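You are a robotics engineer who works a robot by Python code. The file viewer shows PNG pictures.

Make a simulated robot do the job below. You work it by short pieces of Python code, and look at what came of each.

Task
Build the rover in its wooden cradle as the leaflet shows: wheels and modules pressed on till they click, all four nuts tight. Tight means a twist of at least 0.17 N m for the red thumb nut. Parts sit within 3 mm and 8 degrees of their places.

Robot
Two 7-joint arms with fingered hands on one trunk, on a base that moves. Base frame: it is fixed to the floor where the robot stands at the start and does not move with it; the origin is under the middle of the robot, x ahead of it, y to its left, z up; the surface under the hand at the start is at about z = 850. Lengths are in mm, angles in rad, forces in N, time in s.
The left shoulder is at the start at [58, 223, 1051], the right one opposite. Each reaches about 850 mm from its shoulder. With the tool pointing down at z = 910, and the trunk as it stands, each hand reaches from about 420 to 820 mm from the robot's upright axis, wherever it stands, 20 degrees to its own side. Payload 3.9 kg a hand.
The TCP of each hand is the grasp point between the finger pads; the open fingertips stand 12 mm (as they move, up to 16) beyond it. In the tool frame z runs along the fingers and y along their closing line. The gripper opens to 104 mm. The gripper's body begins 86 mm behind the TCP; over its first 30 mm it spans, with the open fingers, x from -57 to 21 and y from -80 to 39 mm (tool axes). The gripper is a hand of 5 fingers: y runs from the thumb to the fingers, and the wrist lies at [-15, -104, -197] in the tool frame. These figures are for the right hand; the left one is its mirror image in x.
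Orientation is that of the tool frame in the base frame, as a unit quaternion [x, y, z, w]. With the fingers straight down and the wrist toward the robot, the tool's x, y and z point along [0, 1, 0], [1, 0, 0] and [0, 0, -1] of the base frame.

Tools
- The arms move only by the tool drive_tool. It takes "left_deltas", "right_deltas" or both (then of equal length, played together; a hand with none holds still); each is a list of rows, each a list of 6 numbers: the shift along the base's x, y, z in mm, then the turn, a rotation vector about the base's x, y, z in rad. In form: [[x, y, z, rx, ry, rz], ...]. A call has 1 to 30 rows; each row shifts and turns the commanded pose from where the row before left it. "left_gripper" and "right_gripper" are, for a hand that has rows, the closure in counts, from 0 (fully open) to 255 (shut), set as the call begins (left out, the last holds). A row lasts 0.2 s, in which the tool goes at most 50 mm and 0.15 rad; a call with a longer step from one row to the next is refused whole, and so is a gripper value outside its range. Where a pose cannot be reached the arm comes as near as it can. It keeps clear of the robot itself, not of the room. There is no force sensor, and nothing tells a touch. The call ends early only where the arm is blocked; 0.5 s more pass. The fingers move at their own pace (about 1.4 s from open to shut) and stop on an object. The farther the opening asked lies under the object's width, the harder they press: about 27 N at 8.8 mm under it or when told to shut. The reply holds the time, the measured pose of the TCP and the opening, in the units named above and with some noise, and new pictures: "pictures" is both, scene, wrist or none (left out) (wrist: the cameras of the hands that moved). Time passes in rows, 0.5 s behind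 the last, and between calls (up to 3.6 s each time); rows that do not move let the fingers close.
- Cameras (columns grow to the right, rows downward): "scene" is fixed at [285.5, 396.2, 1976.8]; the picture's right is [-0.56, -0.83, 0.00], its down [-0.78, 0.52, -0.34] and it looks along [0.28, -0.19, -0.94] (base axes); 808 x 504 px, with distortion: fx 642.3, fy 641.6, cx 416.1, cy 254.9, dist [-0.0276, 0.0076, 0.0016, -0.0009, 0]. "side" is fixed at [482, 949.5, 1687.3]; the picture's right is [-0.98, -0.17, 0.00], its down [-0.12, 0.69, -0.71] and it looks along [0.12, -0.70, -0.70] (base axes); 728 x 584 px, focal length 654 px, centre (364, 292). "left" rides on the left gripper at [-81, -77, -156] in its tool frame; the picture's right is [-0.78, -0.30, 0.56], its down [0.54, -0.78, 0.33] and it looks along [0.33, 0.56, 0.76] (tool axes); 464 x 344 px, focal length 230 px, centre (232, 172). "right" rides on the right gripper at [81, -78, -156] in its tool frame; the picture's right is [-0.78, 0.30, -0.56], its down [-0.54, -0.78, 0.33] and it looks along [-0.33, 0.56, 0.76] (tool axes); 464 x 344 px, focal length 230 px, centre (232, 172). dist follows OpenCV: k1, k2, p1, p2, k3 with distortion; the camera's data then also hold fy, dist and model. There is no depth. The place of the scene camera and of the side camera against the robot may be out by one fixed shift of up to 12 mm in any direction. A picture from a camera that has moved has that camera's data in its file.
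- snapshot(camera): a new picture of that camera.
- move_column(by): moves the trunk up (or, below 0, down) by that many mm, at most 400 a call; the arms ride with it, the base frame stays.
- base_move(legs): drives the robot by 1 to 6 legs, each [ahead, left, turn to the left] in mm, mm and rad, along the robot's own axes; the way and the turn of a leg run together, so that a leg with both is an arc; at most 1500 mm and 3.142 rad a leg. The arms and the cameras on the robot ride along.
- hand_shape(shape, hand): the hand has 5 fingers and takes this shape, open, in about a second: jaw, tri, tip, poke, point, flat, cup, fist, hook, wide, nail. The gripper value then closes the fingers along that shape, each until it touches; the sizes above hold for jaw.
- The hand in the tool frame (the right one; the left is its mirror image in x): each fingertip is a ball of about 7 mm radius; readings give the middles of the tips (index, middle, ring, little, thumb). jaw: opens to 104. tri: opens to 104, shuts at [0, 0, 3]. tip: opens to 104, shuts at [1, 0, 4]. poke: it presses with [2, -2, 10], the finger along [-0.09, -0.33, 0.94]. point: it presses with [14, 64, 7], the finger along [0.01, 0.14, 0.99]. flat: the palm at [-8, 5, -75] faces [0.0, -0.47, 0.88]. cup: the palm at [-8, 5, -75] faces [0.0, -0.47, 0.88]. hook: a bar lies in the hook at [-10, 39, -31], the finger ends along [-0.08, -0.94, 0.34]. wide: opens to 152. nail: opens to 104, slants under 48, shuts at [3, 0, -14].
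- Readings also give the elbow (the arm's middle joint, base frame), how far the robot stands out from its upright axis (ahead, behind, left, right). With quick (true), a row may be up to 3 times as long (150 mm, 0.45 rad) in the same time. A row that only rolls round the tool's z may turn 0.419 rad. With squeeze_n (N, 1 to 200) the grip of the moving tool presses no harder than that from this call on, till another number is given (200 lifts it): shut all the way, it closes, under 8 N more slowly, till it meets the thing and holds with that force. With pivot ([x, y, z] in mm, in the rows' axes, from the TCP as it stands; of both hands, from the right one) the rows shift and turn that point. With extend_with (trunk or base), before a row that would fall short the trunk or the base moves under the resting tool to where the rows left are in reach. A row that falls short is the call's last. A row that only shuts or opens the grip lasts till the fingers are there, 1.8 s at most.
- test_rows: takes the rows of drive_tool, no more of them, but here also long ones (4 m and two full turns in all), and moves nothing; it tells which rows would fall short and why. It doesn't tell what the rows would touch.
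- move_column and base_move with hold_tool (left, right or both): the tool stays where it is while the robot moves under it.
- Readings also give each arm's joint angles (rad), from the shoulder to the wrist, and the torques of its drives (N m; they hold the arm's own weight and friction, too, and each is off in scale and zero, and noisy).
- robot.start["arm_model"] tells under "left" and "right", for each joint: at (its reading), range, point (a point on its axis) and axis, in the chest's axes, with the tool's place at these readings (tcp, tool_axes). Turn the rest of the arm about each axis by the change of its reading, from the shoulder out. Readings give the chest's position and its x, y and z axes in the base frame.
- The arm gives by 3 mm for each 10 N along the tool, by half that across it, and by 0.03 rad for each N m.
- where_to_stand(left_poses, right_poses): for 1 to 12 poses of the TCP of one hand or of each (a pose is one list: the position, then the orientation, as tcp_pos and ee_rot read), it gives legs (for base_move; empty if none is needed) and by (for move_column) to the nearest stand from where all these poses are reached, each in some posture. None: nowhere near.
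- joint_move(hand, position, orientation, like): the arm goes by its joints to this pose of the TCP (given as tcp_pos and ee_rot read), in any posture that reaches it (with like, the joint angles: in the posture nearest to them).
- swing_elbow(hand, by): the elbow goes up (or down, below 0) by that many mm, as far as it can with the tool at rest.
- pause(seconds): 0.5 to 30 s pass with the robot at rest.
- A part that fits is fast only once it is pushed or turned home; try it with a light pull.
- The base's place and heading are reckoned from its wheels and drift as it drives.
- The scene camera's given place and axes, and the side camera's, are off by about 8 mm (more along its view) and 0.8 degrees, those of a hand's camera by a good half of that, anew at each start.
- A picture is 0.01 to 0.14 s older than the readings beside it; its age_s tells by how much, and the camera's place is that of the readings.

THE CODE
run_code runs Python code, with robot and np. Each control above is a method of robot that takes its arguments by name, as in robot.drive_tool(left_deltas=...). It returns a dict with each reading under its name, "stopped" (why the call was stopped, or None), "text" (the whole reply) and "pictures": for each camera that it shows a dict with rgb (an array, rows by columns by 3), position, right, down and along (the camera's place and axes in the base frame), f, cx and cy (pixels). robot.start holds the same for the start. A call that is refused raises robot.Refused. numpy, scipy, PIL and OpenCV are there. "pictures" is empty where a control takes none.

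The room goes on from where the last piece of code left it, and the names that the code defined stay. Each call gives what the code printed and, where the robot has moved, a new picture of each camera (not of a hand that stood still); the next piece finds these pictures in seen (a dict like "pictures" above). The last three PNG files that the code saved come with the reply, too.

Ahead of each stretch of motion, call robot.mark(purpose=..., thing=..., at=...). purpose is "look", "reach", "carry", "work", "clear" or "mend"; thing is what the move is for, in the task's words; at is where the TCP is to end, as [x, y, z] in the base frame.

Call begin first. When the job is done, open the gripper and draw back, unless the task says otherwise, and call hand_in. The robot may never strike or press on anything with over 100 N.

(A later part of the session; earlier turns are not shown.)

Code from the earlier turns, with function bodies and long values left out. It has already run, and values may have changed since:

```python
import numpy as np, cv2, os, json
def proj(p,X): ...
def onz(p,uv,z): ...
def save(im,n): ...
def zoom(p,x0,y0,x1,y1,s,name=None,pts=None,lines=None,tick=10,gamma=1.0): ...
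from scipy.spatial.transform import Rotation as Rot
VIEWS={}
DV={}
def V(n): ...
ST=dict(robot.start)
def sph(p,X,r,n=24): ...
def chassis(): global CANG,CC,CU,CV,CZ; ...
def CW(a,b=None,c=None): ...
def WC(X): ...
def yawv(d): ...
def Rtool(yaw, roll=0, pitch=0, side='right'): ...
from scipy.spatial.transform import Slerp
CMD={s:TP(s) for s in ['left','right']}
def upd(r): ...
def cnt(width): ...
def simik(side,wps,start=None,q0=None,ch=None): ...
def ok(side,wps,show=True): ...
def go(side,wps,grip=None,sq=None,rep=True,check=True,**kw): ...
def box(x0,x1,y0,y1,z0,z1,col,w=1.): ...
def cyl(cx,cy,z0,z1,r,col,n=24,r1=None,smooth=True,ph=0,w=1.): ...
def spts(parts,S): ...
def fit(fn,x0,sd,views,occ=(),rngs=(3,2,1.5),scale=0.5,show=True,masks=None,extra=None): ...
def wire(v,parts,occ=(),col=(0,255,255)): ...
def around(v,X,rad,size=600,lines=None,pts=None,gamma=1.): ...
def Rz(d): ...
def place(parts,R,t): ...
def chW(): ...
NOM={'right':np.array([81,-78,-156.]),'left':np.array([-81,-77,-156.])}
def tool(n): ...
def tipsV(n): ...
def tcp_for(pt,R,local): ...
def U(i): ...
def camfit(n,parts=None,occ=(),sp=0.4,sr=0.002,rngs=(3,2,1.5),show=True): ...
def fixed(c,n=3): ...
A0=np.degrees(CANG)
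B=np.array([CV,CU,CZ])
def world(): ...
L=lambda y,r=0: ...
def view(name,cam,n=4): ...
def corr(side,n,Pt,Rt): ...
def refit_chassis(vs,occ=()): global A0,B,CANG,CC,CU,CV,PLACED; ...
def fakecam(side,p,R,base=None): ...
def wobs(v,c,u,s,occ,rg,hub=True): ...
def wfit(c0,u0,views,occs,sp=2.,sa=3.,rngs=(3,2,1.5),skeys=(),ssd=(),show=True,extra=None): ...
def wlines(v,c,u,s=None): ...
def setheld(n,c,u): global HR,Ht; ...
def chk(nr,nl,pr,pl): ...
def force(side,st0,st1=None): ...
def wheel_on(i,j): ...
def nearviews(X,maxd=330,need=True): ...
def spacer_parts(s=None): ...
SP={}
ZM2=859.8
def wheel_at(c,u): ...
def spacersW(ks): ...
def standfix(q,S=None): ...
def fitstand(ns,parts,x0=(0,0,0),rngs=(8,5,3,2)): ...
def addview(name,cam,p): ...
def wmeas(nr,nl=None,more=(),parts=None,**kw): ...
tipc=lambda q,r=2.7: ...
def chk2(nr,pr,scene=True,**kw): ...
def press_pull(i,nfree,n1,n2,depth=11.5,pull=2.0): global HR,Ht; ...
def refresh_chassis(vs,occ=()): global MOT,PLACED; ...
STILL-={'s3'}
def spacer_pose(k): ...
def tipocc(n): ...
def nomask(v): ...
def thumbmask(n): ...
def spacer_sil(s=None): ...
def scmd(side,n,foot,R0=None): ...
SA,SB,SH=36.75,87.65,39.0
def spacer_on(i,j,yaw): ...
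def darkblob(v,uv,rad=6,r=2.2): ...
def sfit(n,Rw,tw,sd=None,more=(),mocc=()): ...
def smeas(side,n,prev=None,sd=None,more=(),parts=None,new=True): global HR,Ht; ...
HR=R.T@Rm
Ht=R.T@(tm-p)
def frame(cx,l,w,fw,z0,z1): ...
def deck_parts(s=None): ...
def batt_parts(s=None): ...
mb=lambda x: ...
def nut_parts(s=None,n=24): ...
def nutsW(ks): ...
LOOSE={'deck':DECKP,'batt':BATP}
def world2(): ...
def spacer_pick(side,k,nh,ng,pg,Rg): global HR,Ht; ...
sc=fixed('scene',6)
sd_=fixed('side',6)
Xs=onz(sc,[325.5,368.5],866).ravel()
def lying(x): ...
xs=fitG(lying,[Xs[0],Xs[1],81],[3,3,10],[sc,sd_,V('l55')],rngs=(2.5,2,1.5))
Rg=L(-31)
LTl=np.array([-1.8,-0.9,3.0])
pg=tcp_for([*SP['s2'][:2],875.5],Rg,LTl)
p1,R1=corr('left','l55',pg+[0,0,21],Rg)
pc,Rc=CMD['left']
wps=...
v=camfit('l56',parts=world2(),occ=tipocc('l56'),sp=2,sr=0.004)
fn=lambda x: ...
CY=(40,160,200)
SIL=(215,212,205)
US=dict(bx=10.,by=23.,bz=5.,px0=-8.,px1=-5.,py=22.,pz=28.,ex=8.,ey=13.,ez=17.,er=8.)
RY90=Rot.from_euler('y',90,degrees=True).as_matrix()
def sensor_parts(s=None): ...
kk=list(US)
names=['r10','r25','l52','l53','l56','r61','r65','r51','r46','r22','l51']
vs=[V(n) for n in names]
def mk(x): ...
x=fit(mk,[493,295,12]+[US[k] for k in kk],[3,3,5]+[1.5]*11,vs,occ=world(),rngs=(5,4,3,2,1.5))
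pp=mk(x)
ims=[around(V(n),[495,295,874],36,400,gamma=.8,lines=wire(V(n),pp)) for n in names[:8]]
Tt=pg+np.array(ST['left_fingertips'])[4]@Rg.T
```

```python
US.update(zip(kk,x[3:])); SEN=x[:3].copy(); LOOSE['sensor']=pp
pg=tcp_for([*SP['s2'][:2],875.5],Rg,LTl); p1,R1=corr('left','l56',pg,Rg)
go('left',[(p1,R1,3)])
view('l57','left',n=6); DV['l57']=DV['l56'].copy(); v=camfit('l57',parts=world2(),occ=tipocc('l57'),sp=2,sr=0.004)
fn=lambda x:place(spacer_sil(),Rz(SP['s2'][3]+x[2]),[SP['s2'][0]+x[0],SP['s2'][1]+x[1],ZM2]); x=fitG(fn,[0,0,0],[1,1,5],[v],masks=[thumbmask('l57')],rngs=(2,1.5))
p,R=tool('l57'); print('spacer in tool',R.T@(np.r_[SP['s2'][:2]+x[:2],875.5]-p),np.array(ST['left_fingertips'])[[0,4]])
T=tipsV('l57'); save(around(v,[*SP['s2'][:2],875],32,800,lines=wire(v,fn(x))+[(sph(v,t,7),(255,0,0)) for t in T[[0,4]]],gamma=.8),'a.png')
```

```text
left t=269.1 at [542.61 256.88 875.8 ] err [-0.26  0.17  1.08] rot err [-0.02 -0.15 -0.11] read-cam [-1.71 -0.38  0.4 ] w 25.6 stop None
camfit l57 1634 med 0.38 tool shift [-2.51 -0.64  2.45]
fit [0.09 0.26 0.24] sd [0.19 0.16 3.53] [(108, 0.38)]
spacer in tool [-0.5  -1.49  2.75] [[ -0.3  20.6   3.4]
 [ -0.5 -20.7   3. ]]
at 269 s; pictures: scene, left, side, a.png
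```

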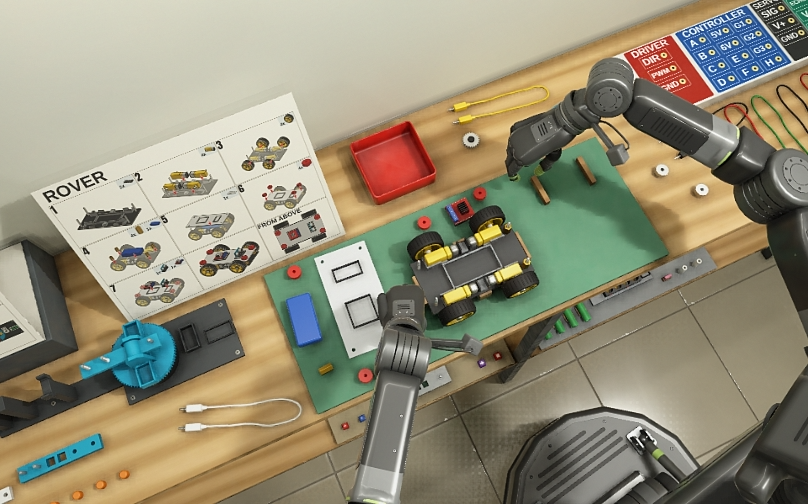

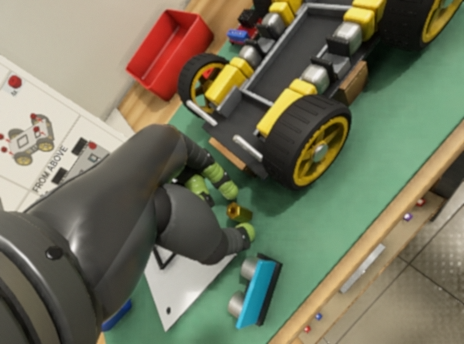

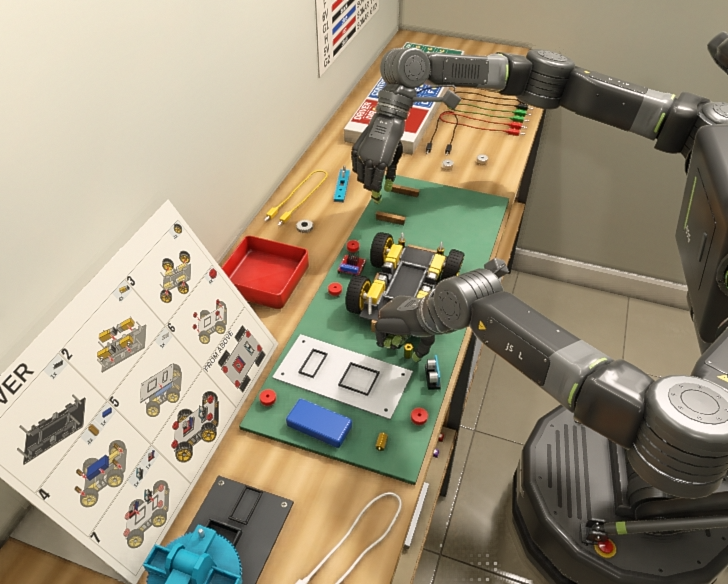

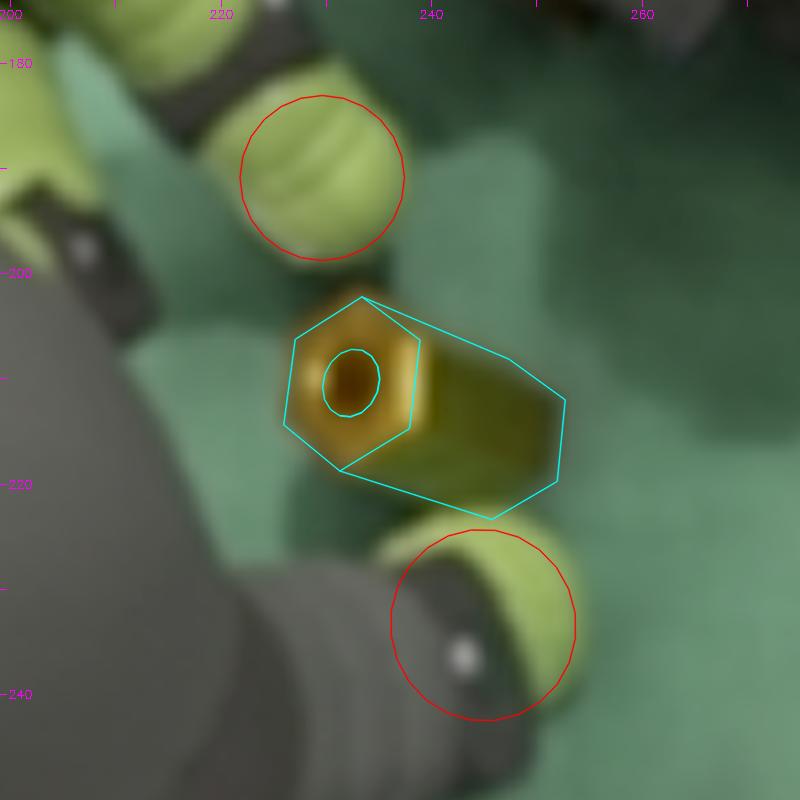

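```python
pc,Rc=CMD['left']
go('left',[(pc+Rc@np.array([1.3,-0.3,0]),Rc,2)],grip=255,sq=6,ease=False)
print(ST['left_width'],np.array(ST['left_fingertips'])[[0,4]])
def spacer_held(side,k,nh,ng):
    global HR,Ht
    v=view(ng,side,n=6); DV[ng]=DV[nh].copy(); STILL.discard(k)
    v=camfit(ng,parts=world2(),occ=tipocc(ng)+spacersW([k]),sp=1.2 if side=='right' else 2.,sr=0.003)
    R0,t0=spacer_pose(k); Rm,tm,pp=sfit(ng,R0,t0,[1,1,0.2,2,2,6])
    p,R=tool(ng); HR=R.T@Rm; Ht=R.T@(tm-p); print('in hand',HR[:,2],Ht,np.array(ST[side+'_fingertips'])[[0,4]])
    save(np.hstack([around(v,t0+[0,0,12],28,600,gamma=.7),around(v,t0+[0,0,12],28,600,lines=wire(v,pp),gamma=.7)]),'b.png')
spacer_held('left','s2','l57','l58')
```

```text
left t=270.9 at [541.99 258.58 877.64] err [-1.29  0.6   2.93] rot err [-0.07 -0.18 -0.1 ] read-cam [-0.79 -0.28 -0.64] w 11.1 stop None
11.1 [[ -1.1  12.4   3.2]
 [ -0.2 -11.4   2.6]]
camfit l58 1566 med 0.36 tool shift [-1.83 -0.9   1.25]
fit [-0.02 -0.43  0.    2.34  0.52  0.67] sd [0.25 0.2  0.2  1.14 1.25 3.75] [(91, 0.32)]
in hand [-0.03  0.03 -1.  ] [-2.83  3.41 19.07] [[ -1.1  12.4   3.2]
 [ -0.2 -11.4   2.6]]
at 271 s; pictures: scene, left, side, b.png
```

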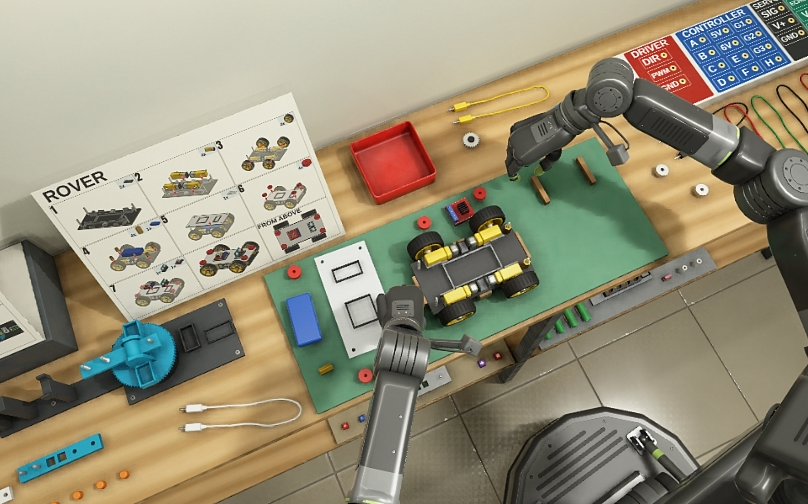

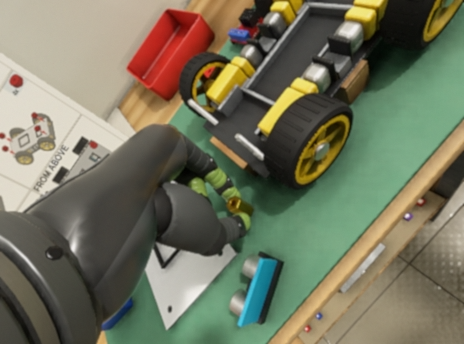

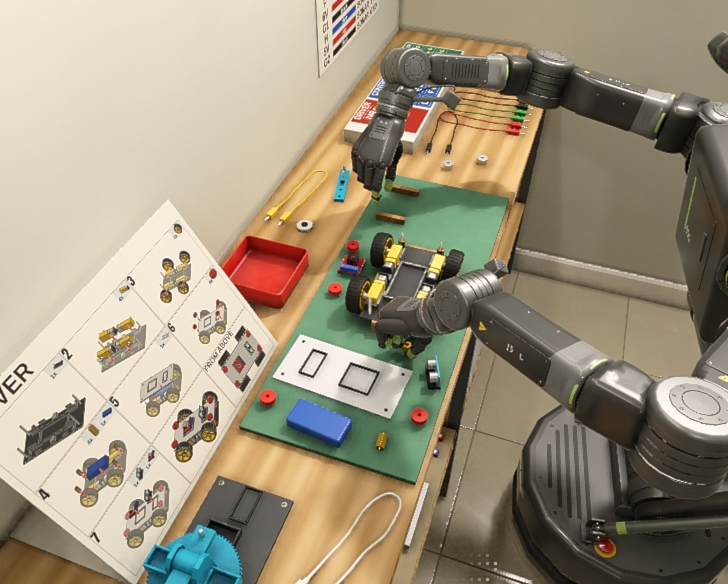

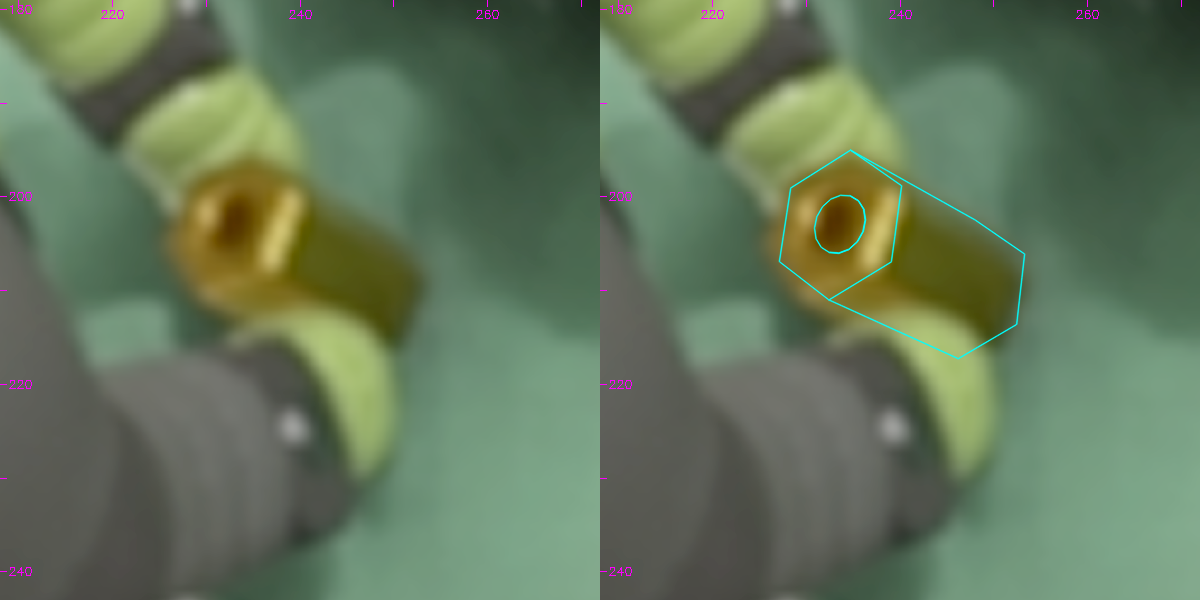

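```python
r=robot.snapshot(camera='left'); print([k for k in r.keys()])
if 'left_fingertips' in r: upd(r)
print(ST['left_width'],np.array(ST['left_fingertips'])[[0,4]])
spacer_held('left','s2','l58','l59')
```

```text
['stopped', 'text', 'taken', 'pictures']
11.1 [[ -1.1  12.4   3.2]
 [ -0.2 -11.4   2.6]]
camfit l59 1553 med 0.37 tool shift [-1.84 -0.9   1.25]
fit [-0.03 -0.45  0.    2.24  0.43  0.51] sd [0.25 0.2  0.2  1.16 1.24 3.79] [(91, 0.36)]
in hand [-0.03  0.03 -1.  ] [-2.86  3.44 19.08] [[ -1.1  12.4   3.2]
 [ -0.2 -11.4   2.6]]
at 271 s; pictures: b.png
```

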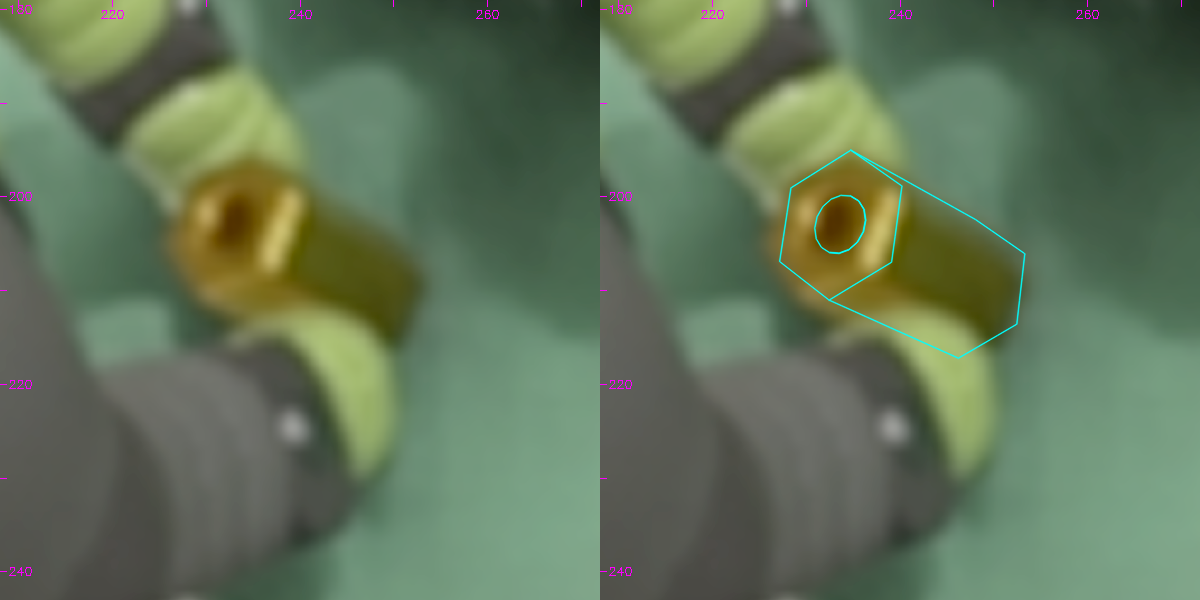

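```python
sd_=fixed('side',8); v=view('l59','left',n=10); DV['l59']=DV['l58'].copy(); v=V('l59'); p,R=tool('l59'); T=tipsV('l59'); R0,t0=spacer_pose('s2')
res=[]
for tx in(0,10,20):
  for dz in(0,2):
    D=Rot.from_rotvec(np.radians(tx)*np.cross(CZ,R[:,1])).as_matrix(); Rw=D@R0; b,_=darkblob(v,[232.5,202.5],3); top=onz(v,b,ZM2+23+dz).ravel(); tw=top-23*Rw[:,2]; mid=tw+16*Rw[:,2]
    def TT(x): D=Rot.from_rotvec(np.radians(x[3:])).as_matrix(); return D@Rw,mid+x[:3]-16*(D@Rw)[:,2]
    fn=lambda x:place(spacer_sil(),*TT(x))
    x=fitG(fn,np.zeros(6),[2,2,2,8,8,10],[v],masks=[thumbmask('l59')],rngs=(2,1.5,1.2),show=False)
    S=samplesG(v,fn(x),step=1.0,minc=8,rng_=1.2,mask=thumbmask('l59')); e=((proj(v,spts(fn(x),S))-S['uv'])*S['n']).sum(1)
    Rm,tm=TT(x); res.append((np.exp(-(e/0.4)**2).sum(),Rm,tm,fn(x))); print(tx,dz,round(res[-1][0],1),'axis in tool',R.T@Rm[:,2],'foot',R.T@(tm-p),'mid',R.T@(tm+16*Rm[:,2]-p),'z',tm[2])
_,Rm,tm,pp=max(res,key=lambda r:r[0])
save(np.hstack([around(v,t0+[0,0,12],22,600,gamma=.8),around(v,t0+[0,0,12],22,600,lines=wire(v,pp),gamma=.8),around(sd_,t0+[0,0,12],30,600,lines=wire(sd_,pp),gamma=.8)]),'b.png')
```

```text
0 0 52.8 axis in tool [-0.05  0.06 -1.  ] foot [-2.62  2.75 18.96] mid [-3.37  3.74  3.01] z 859.9304553657283
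0 2 52.5 axis in tool [-0.06  0.05 -1.  ] foot [-3.38  1.85 16.9 ] mid [-4.29  2.69  0.95] z 861.9884375921295
10 0 51.5 axis in tool [-0.05  0.07 -1.  ] foot [-2.65  2.38 18.63] mid [-3.46  3.49  2.69] z 860.2601225354817
10 2 52.2 axis in tool [-0.06  0.06 -1.  ] foot [-3.48  1.48 16.51] mid [-4.36  2.44  0.57] z 862.372948178784
20 0 30.4 axis in tool [-0.02  0.24 -0.97] foot [-3.46 -2.24 17.97] mid [-3.72  1.65  2.45] z 860.9100119963696
20 2 30.1 axis in tool [-0.02  0.25 -0.97] foot [-4.25 -3.38 16.  ] mid [-4.6   0.59  0.5 ] z 862.8768416434505
at 271 s; pictures: b.png
```

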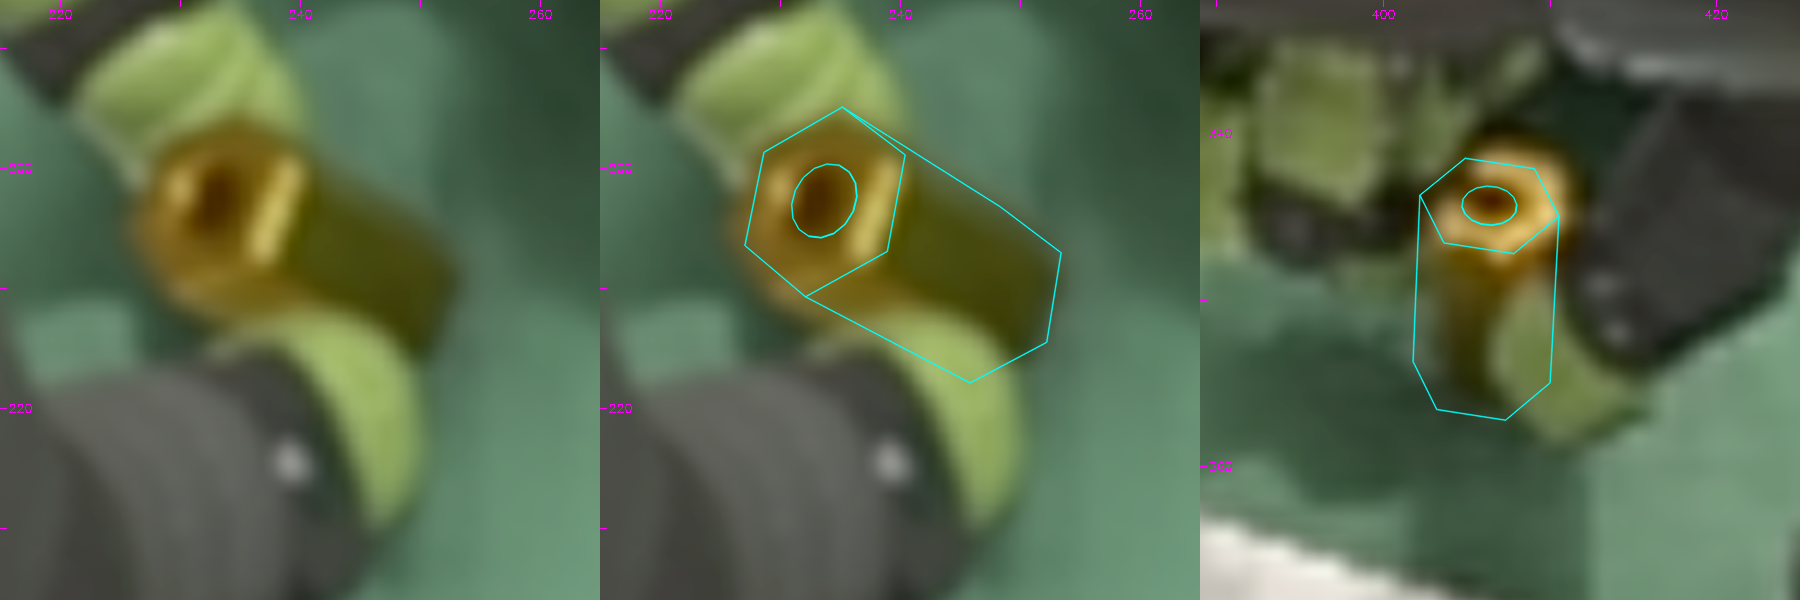

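```python
upd(robot.pause(seconds=0.5)); print(ST['left_width'],np.array(ST['left_fingertips'])[[0,4]])
v=view('l59','left',n=10); DV['l59']=DV['l58'].copy(); v=V('l59'); T=tipsV('l59')
v2=V('l57'); T2=tipsV('l57')
save(np.hstack([around(v,t0+[0,0,12],26,700,lines=[(sph(v,t,7),(255,0,0)) for t in T[[0,4]]],gamma=.8),around(v2,t0+[0,0,12],26,700,lines=[(sph(v2,t,7),(255,0,0)) for t in T2[[0,4]]],gamma=.8)]),'b.png')
```

```text
11.9 [[ -1.1  12.4   3.2]
 [ -0.2 -11.4   2.6]]
at 271 s; pictures: scene, side, b.png
```

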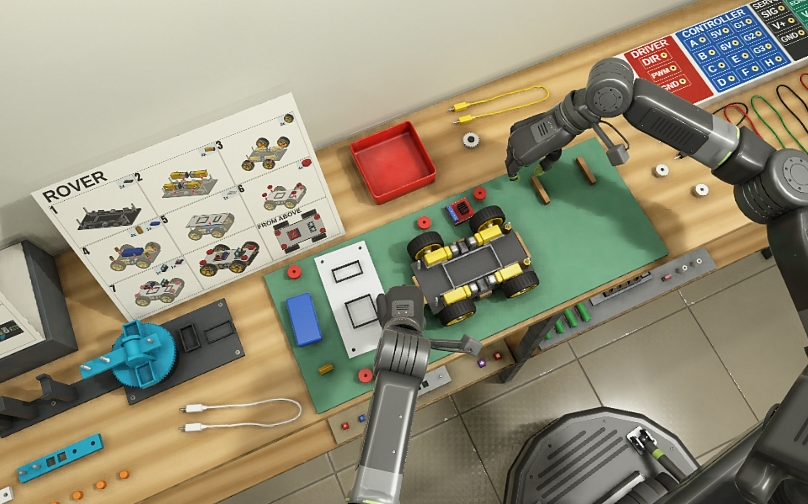

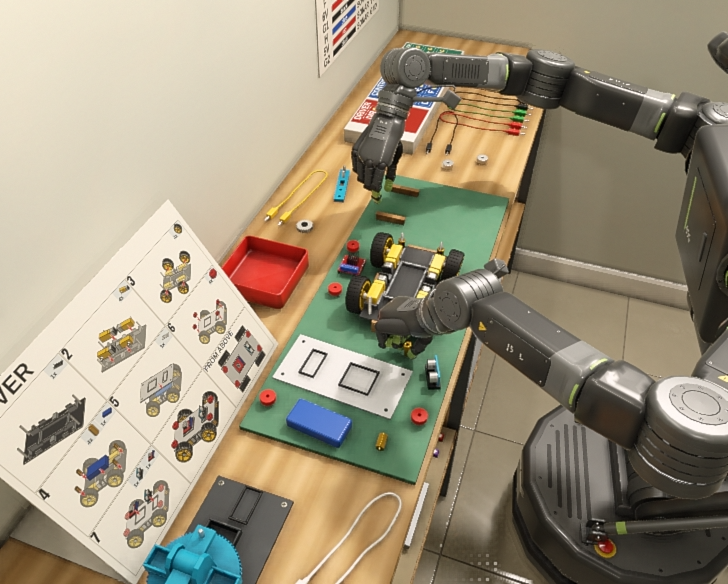

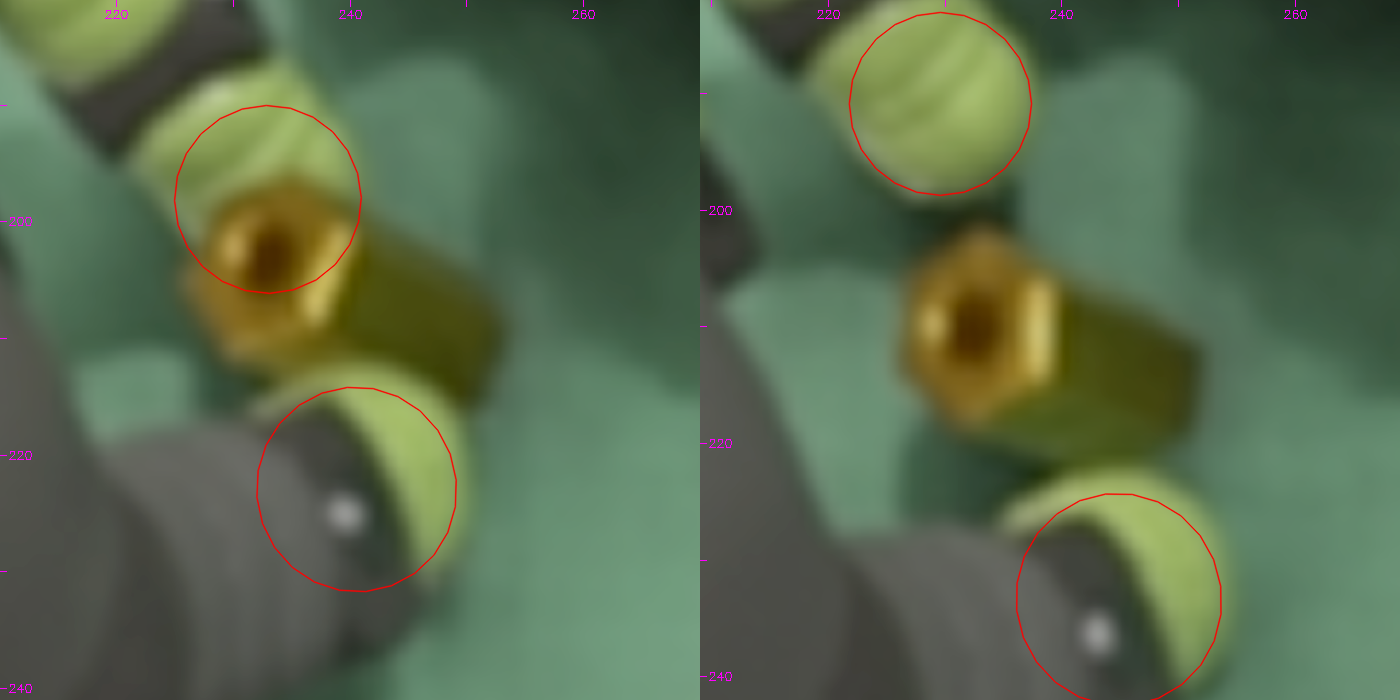

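```python
R0,t0=spacer_pose('s2'); p,R=tool('l59')
res=[]
for yw in(-20,0,20):
    Rm,tm,pp=sfit('l59',Rz(yw)@R0,t0+[4,-3,0],[1,1,0.3,3,3,8])
    S=samplesG(V('l59'),pp,step=1.0,minc=8,rng_=1.2,mask=thumbmask('l59')); e=((proj(V('l59'),spts(pp,S))-S['uv'])*S['n']).sum(1); res.append((np.exp(-(e/0.4)**2).sum(),Rm,tm)); print(yw,res[-1][0],R.T@(tm-p),R.T@Rm[:,2])
_,Rm,tm=max(res,key=lambda r:r[0]); HR=R.T@Rm; Ht=R.T@(tm-p)
ph,Rh=scmd('left','l59',CW(-SA,SB,SH+4),L(-36)); pc,Rc=CMD['left']
robot.mark(purpose='carry',thing='brass spacer',at=(ph-[0,0,22]).round().tolist())
wps=[(pc+[0,0,10],Rc,1.5),(np.r_[0.9*pc[:2]+0.1*ph[:2],pc[2]+55],Rc,1.5),(np.r_[0.3*pc[:2]+0.7*ph[:2],ph[2]+9],Rh,1.2),(ph+[0,0,6],Rh,1),(ph,Rh,1.5)]
go('left',wps)
assert ST['left_width']>8
tm,Rm,v=smeas('left','l60','l59',sd=[1,1,.7,3,3,5],more=[fixed('side',6)])
```

```text
fit [-0.24 -0.05 -0.02  2.76  1.21  3.47] sd [0.29 0.18 0.29 1.22 1.27 4.49] [(90, 0.3)]
-20 49.00851707569956 [-2.55  2.58 19.09] [-0.03  0.05 -1.  ]
fit [-0.25 -0.24 -0.    2.71  1.18 -3.99] sd [0.29 0.19 0.29 1.12 1.31 4.35] [(91, 0.29)]
0 50.01130596575829 [-2.68  2.72 19.08] [-0.03  0.04 -1.  ]
fit [-0.45 -0.03 -0.02  2.84  1.03  2.22] sd [0.29 0.21 0.29 1.4  1.32 5.07] [(84, 0.3)]
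20 40.14856692825389 [-2.59  2.43 19.09] [-0.03  0.04 -1.  ]
left t=273.3 at [539.54 214.14 943.62] err [-2.27  1.01  1.79] rot err [-0.09  0.28 -0.17] read-cam [-0.14 -0.64  0.68] w 11.4 stop None
camfit l60 1331 med 0.39 tool shift [-1.12 -1.    1.54]
fit [-0.45 -0.32  0.86  0.85 -1.2  -0.7 ] sd [0.29 0.17 0.38 1.06 1.13 3.27] [(82, 0.22), (31, 0.4)]
foot [-37.07  87.82  43.02] tilt [-0.53 -0.68] in hand [-2.67  2.8  18.22] [-0.06  0.04 -1.  ] tool-cmd [-4.04  1.74  3.33]
at 273 s; pictures: scene, left, side, a.png
```

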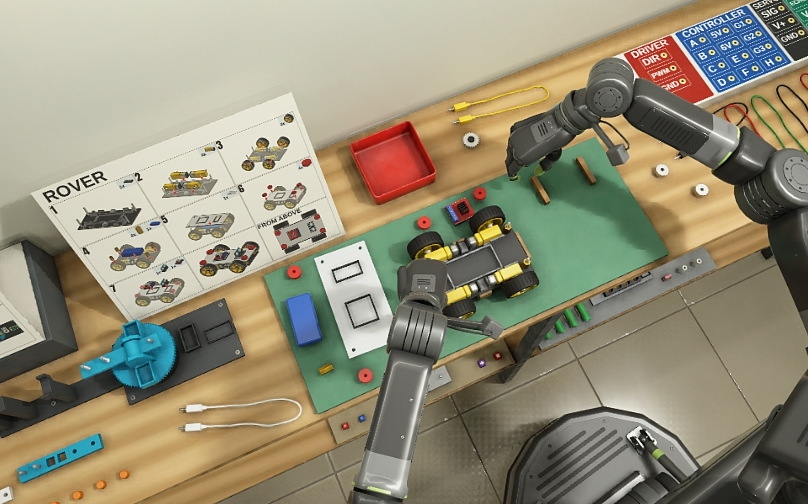

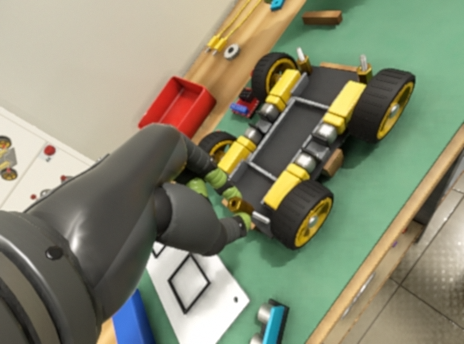

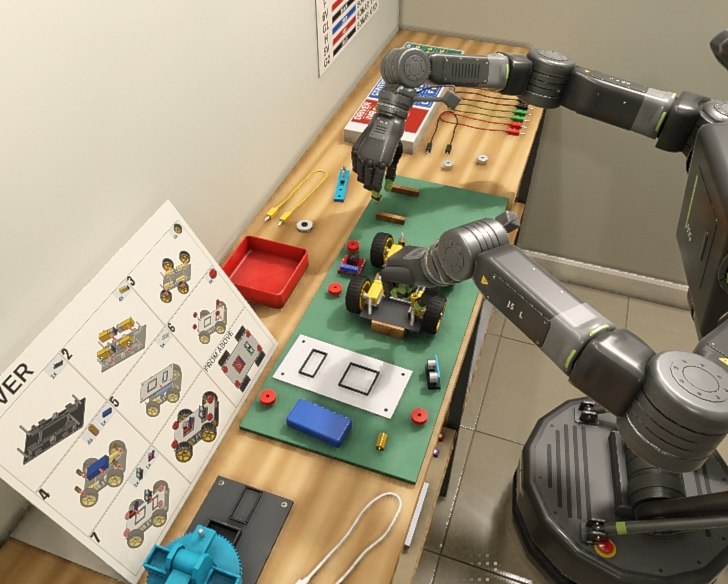

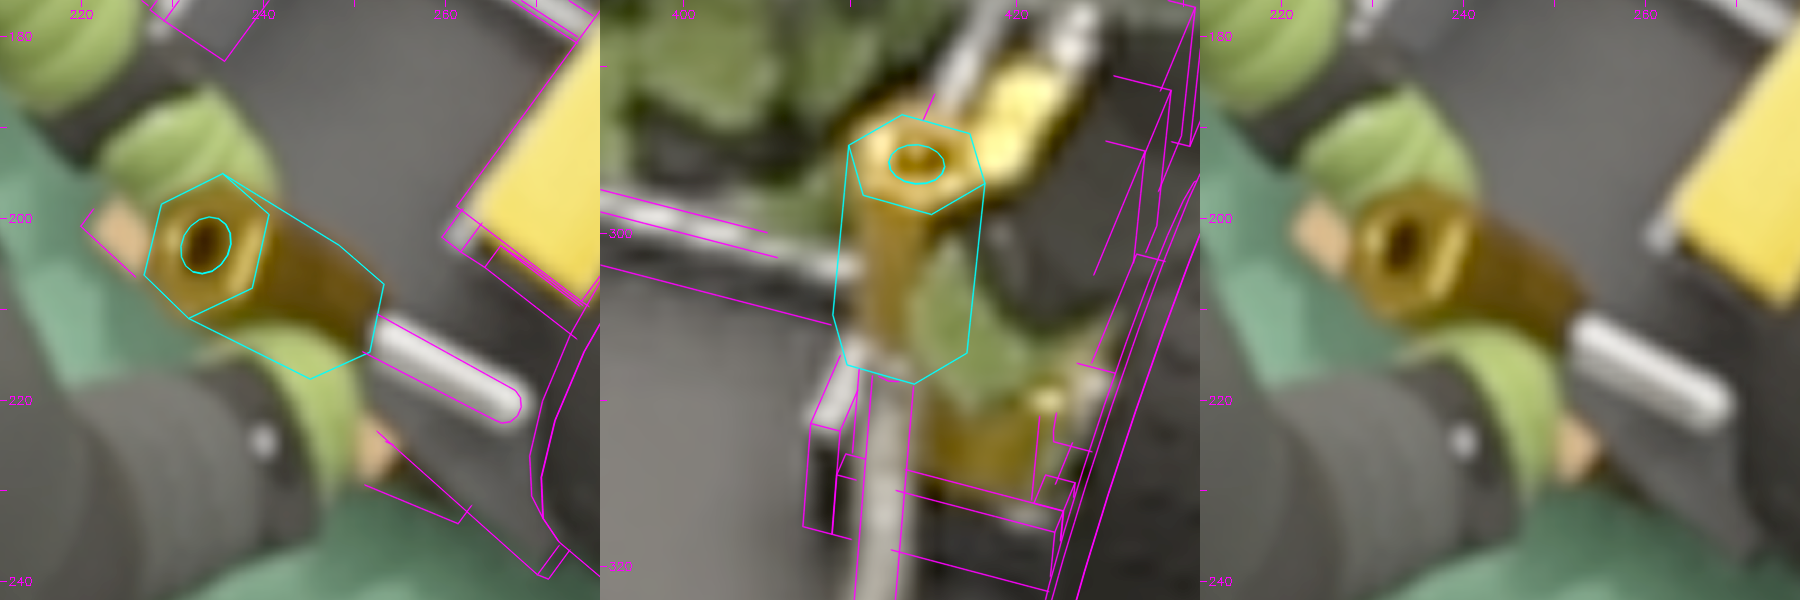

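```python
go('left',[(*scmd('left','l60',CW(-SA-0.1,SB,40.5)),1),(*scmd('left','l60',CW(-SA-0.1,SB,33.5)),3.5)],ease=False)
F=B@force('left',VIEWS['l60']['st']); print(F)
tm,Rm,v=smeas('left','l61','l60',sd=[1,1,2,3,3,5],more=[fixed('side',6)])
```

```text
left t=274.7 at [541.19 213.73 934.87] err [-1.01  0.61  2.61] rot err [ 0.05 -0.11 -0.24] read-cam [-1.59  1.17  0.33] w 8.4 stop None
[-1.78  0.43  1.72]
camfit l61 1359 med 0.39 tool shift [-2.32  0.13  1.45]
fit [ 0.24  0.08  0.85 -1.46 -1.45 -0.29] sd [0.52 0.49 0.66 2.1  1.74 4.77] [(27, 0.38), (30, 0.44)]
foot [-30.09  89.35  35.08] tilt [-1.98  1.02] in hand [ 1.1   8.44 17.38] [-0.05 -0.   -1.  ] tool-cmd [-4.1   2.46  4.06]
at 275 s; pictures: scene, left, side, a.png
```

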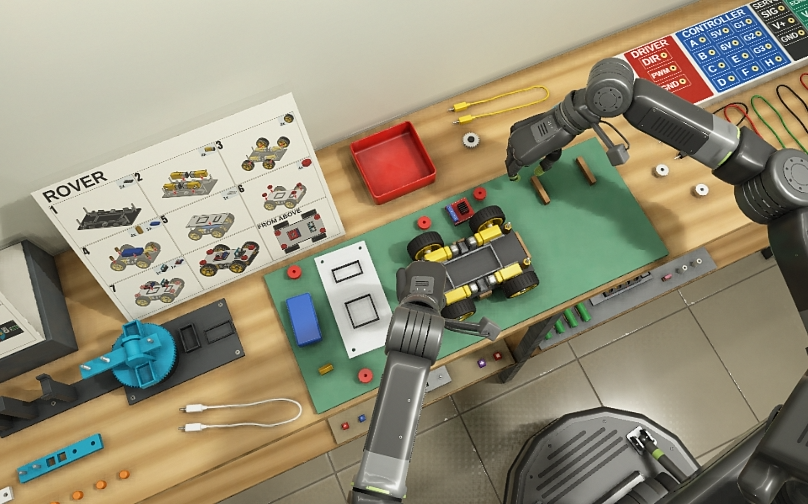

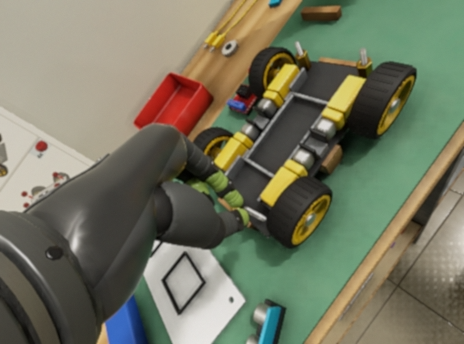

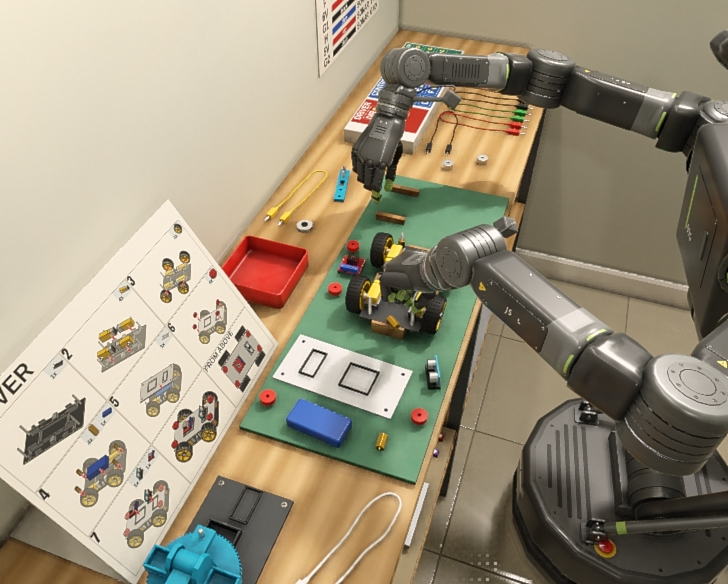

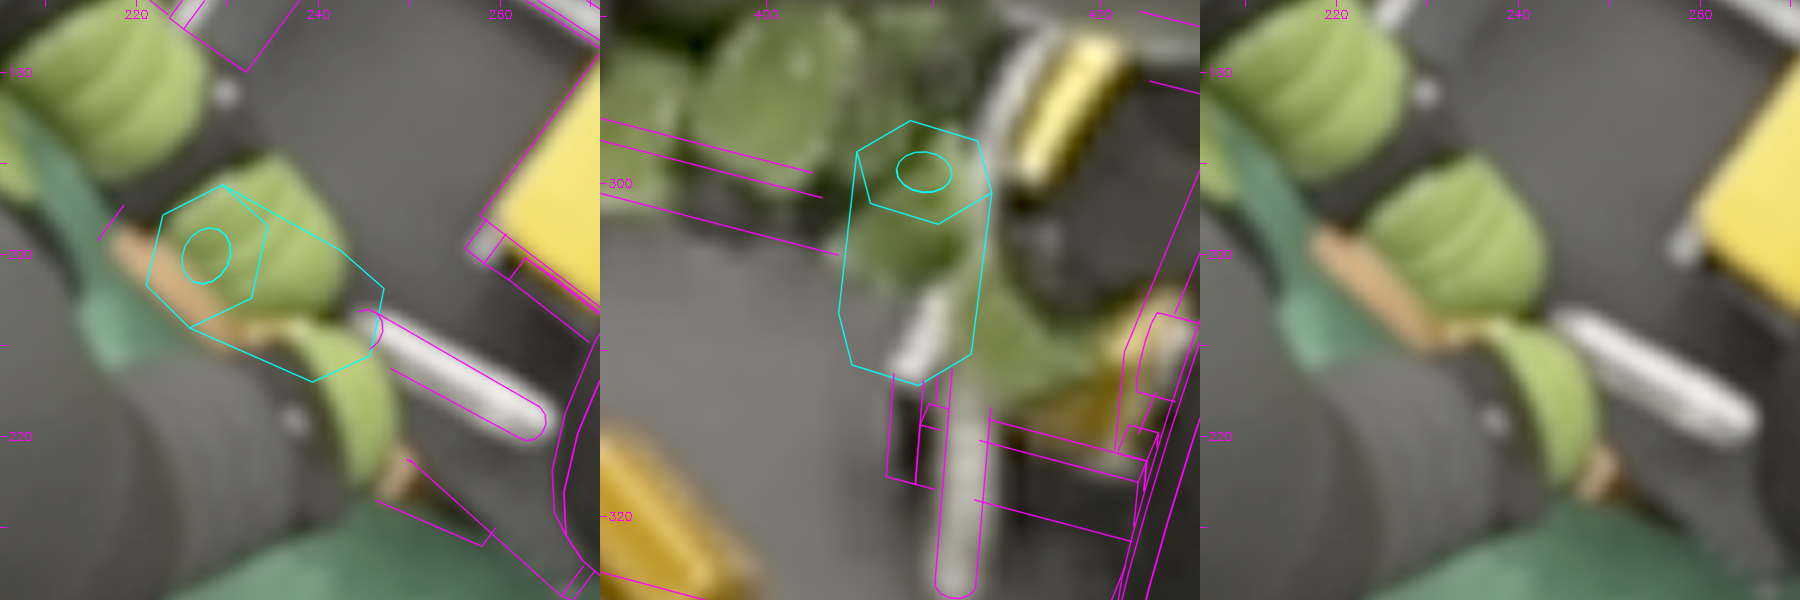

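```python
sd_=fixed('side',8); sc=fixed('scene',6); vr=view('r78','right',n=6); DV['r78']=DV['r77'].copy(); vr=camfit('r78',parts=world(),sp=1.2,sr=0.003)
X=onz(sd_,[393,321.5],CC[2]+6).ravel(); print(WC(X))
save(np.hstack([around(v_,X,45,600,lines=wire(v_,chW()),gamma=.8) for v_ in(sd_,vr,V('l61'))]),'a.png')
print(ST['left_width'],np.array(ST['left_fingertips'])[[0,4]],WC(tipsV('l61')))
```

```text
camfit r78 1586 med 0.38 tool shift [-0.5  -0.59 -0.43]
[-8.13 98.16  6.  ]
8.4 [[-1.1 10.4  3.4]
 [ 0.2 -6.9  1.9]] [[-29.48  87.38  49.22]
 [-39.29 105.89 103.96]
 [-34.61 122.61 110.49]
 [-30.22 132.79 115.62]
 [-44.4   96.33  49.99]]
at 275 s; pictures: a.png
```

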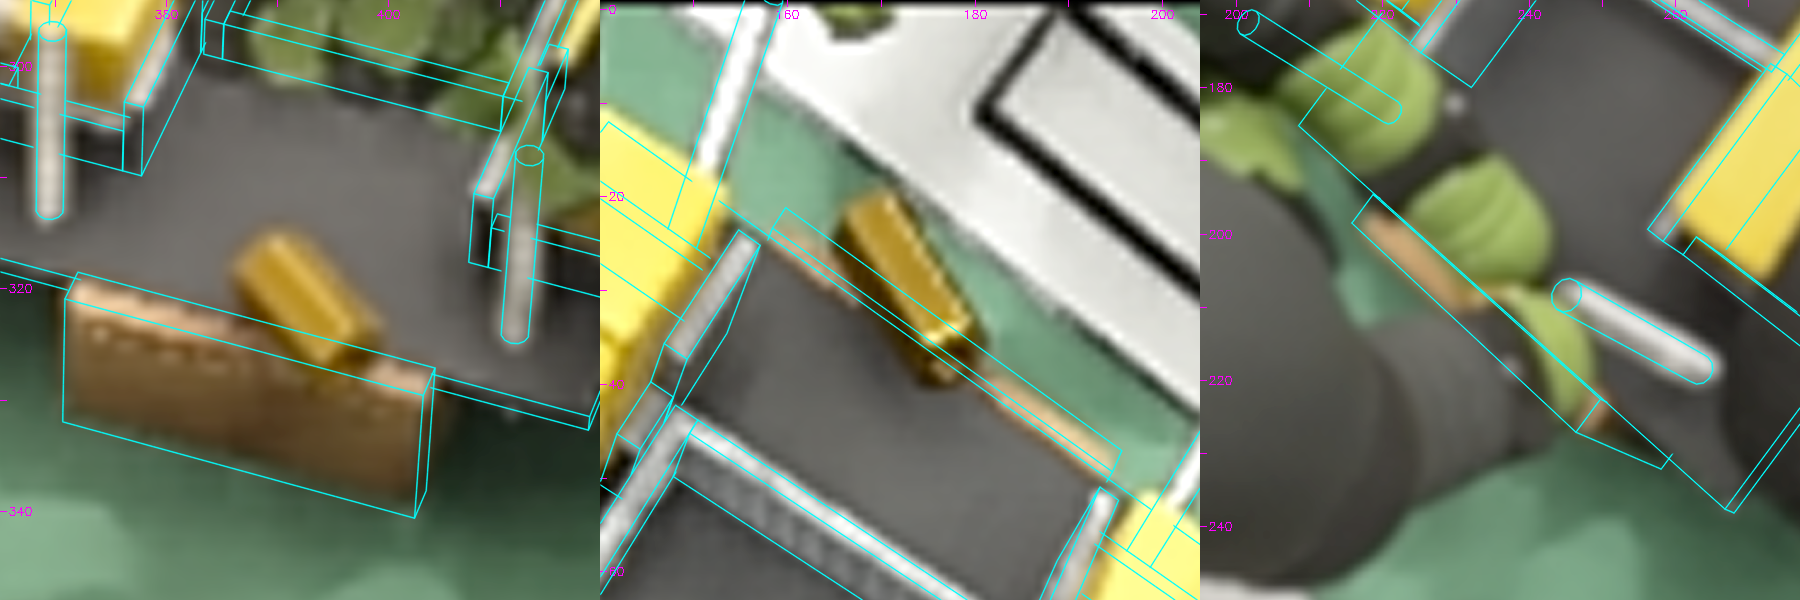

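```python
def lyingR(head,pitch,spin): return Rz(head)@Rot.from_euler('y',90-pitch,degrees=True).as_matrix()@Rz(90+spin)
def lyfn(x): R=lyingR(*x[3:]); return place(spacer_parts()[:1],R,x[:3]-11.5*R[:,2])
best_=None
for sp_ in(0,20,40):
    x=fitG(lyfn,np.r_[CW(-8,98,7),A0+142,3,sp_],[3,3,1.5,10,4,12],[sd_,vr],occ=(),rngs=(3,2,1.5,1.2))
    sc_=0
    for v_ in(sd_,vr):
        S=samplesG(v_,lyfn(x),step=1.0,minc=8,rng_=1.2); e=((proj(v_,spts(lyfn(x),S))-S['uv'])*S['n']).sum(1); sc_+=np.exp(-(e/0.4)**2).sum()
    print(sc_,WC(x[:3]),x[3]-A0,x[4:])
    if best_ is None or sc_>best_[0]: best_=(sc_,x)
xl=best_[1]
save(np.hstack([around(v_,xl[:3],22,700,lines=wire(v_,lyfn(xl)),gamma=.8) for v_ in(sd_,vr)]),'a.png')
```

```text
fit [569.26 217.29 889.76 133.3    0.33 -22.7 ] sd [0.22 0.32 0.21 1.78 1.5  2.5 ] [(64, 0.18), (96, 0.2)]
109.514279325453 [-8.25 99.34  5.6 ] 142.84818581627994 [  0.33 -22.7 ]
fit [569.55 217.5  890.26 135.15   0.26  27.4 ] sd [0.22 0.33 0.22 1.75 1.5  2.51] [(66, 0.24), (99, 0.15)]
111.47006635952746 [-8.  99.6  6.1] 144.70344615910219 [ 0.26 27.4 ]
fit [569.39 217.21 890.13 134.63   0.22  31.58] sd [0.23 0.34 0.22 1.79 1.52 2.62] [(66, 0.27), (99, 0.25)]
101.24942331955043 [-8.11 99.28  5.97] 144.1844018895436 [ 0.22 31.58]
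at 275 s; pictures: a.png
```

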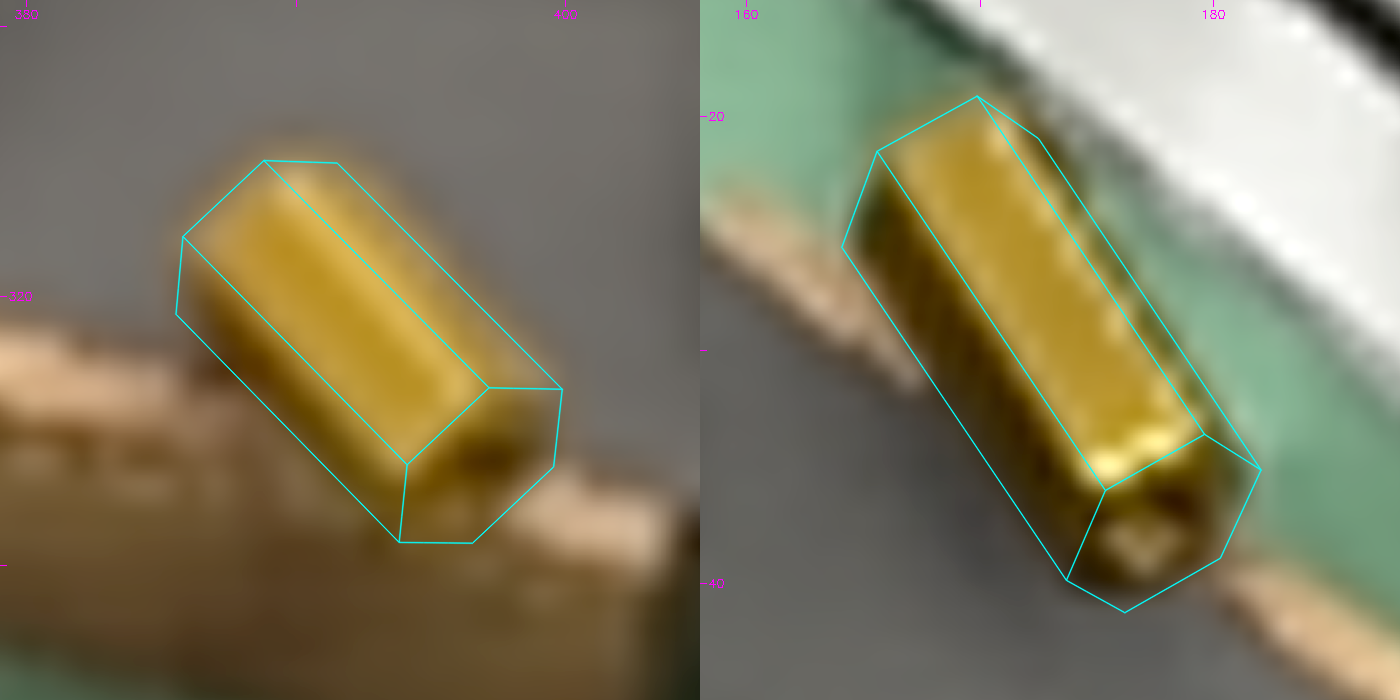

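```python
xs2=fitG(lambda x:lyfn(x),np.r_[553.1,429,865.6,83.8,0,30],[1,1,1,3,1,15],[fixed('scene',6),sd_,V('l55')],rngs=(2,1.5,1.2)); print(xs2)
xl=np.r_[CW(-8.1,99.5,6.0),A0+144,0.2,30]
ax=yawv(xl[3]); grip_pt=xl[:3]-5.0*ax; grip_pt[2]=CC[2]+7.3
Rg=L(xl[3]-90,37); LTy=np.array([-0.5,1.0,3.0]); pg=tcp_for(grip_pt,Rg,LTy)
p1,R1=corr('left','l61',pg+[0,0,20],Rg); pc,Rc=CMD['left']
sl=Slerp([0,1],Rot.from_matrix([Rc,R1]))
wl=[(pc+[2,4,12],sl(0.08).as_matrix()),(p1+[-4,4,42],sl(0.85).as_matrix()),(p1+[0,0,20],R1),(p1,R1,1.5)]
simik('left',wl+[(pg,Rg),(pg+[0,0,55],Rg),(CW(-SA,SB,60),L(0,-53)),(CW(-SA,SB,40),L(0,-53))])
print(ok('left',wl+[(p1-[0,0,20],R1)]))
print('cam',WC(pg+Rg@NOM['left']))
Rlook=Rtool(88,33); plook=np.array([640,95,972.]); v=fakecam('right',plook,Rlook); print(WC(v['position']),proj(v,[CW(-SA,SB,39),CW(SA,SB,39)]))
simik('right',[(np.array([630,-85,975.]),Rtool(80,15)),(plook,Rlook)])
```

```text
fit [553.41 429.06 865.4   84.66   0.32  35.02] sd [0.2  0.26 0.32 1.1  0.89 2.57] [(67, 0.15), (79, 0.18), (66, 0.45)]
[553.41 429.06 865.4   84.66   0.32  35.02]
[544. 217. 944.] q [ 2.15  0.9  -1.87  1.79  1.59 -0.94  0.41] err 0.0 0.000 elbow [ 247.  497. 1144.] wrist [ 462.  283. 1141.]
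[573. 213. 952.] q [ 2.19  0.2  -2.12  1.28  1.49 -1.73  1.27] err 0.0 0.000 elbow [ 338.  302. 1196.] wrist [ 542.   87. 1134.]
[577. 209. 930.] q [ 2.1   0.05 -2.2   1.03  1.53 -1.85  1.32] err 0.0 0.000 elbow [ 354.  253. 1168.] wrist [ 577.   60. 1097.]
[577. 209. 910.] q [ 2.07  0.05 -2.2   1.04  1.52 -1.83  1.35] err 0.1 0.000 elbow [ 358.  253. 1157.] wrist [ 577.   60. 1077.]
[573. 212. 894.] q [ 2.05  0.06 -2.21  1.07  1.51 -1.81  1.38] err 0.0 0.000 elbow [ 360.  258. 1151.] wrist [ 573.   63. 1061.]
[573. 212. 949.] q [ 2.14  0.06 -2.2   1.05  1.54 -1.86  1.31] err 0.0 0.000 elbow [ 350.  257. 1180.] wrist [ 573.   63. 1116.]
[539. 210. 944.] q [ 1.83  1.18 -1.72  1.86  1.88 -0.45  0.81] err 0.0 0.000 elbow [ 186.  549. 1071.] wrist [ 435.  377. 1051.]
[539. 210. 924.] q [ 1.79  1.18 -1.74  1.85  1.88 -0.41  0.78] err 0.0 0.000 elbow [ 187.  548. 1065.] wrist [ 435.  377. 1031.]
True
cam [ 79.52 -60.58  85.84]
[ -57.7  -103.47  173.61] [[174.04  34.2 ]
 [206.54 110.58]]
[630. -85. 975.] q [ 1.82  0.54 -1.37  1.2   1.82 -1.2  -0.84] err 0.1 0.000 elbow [ 333. -346. 1091.] wrist [ 576. -181. 1169.]
[640.  95. 972.] q [ 1.83  0.23 -1.46  1.23  1.53 -0.9  -0.7 ] err 0.0 0.000 elbow [ 366. -248. 1096.] wrist [ 542.   -6. 1146.]
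at 275 s; pictures: scene, side
```

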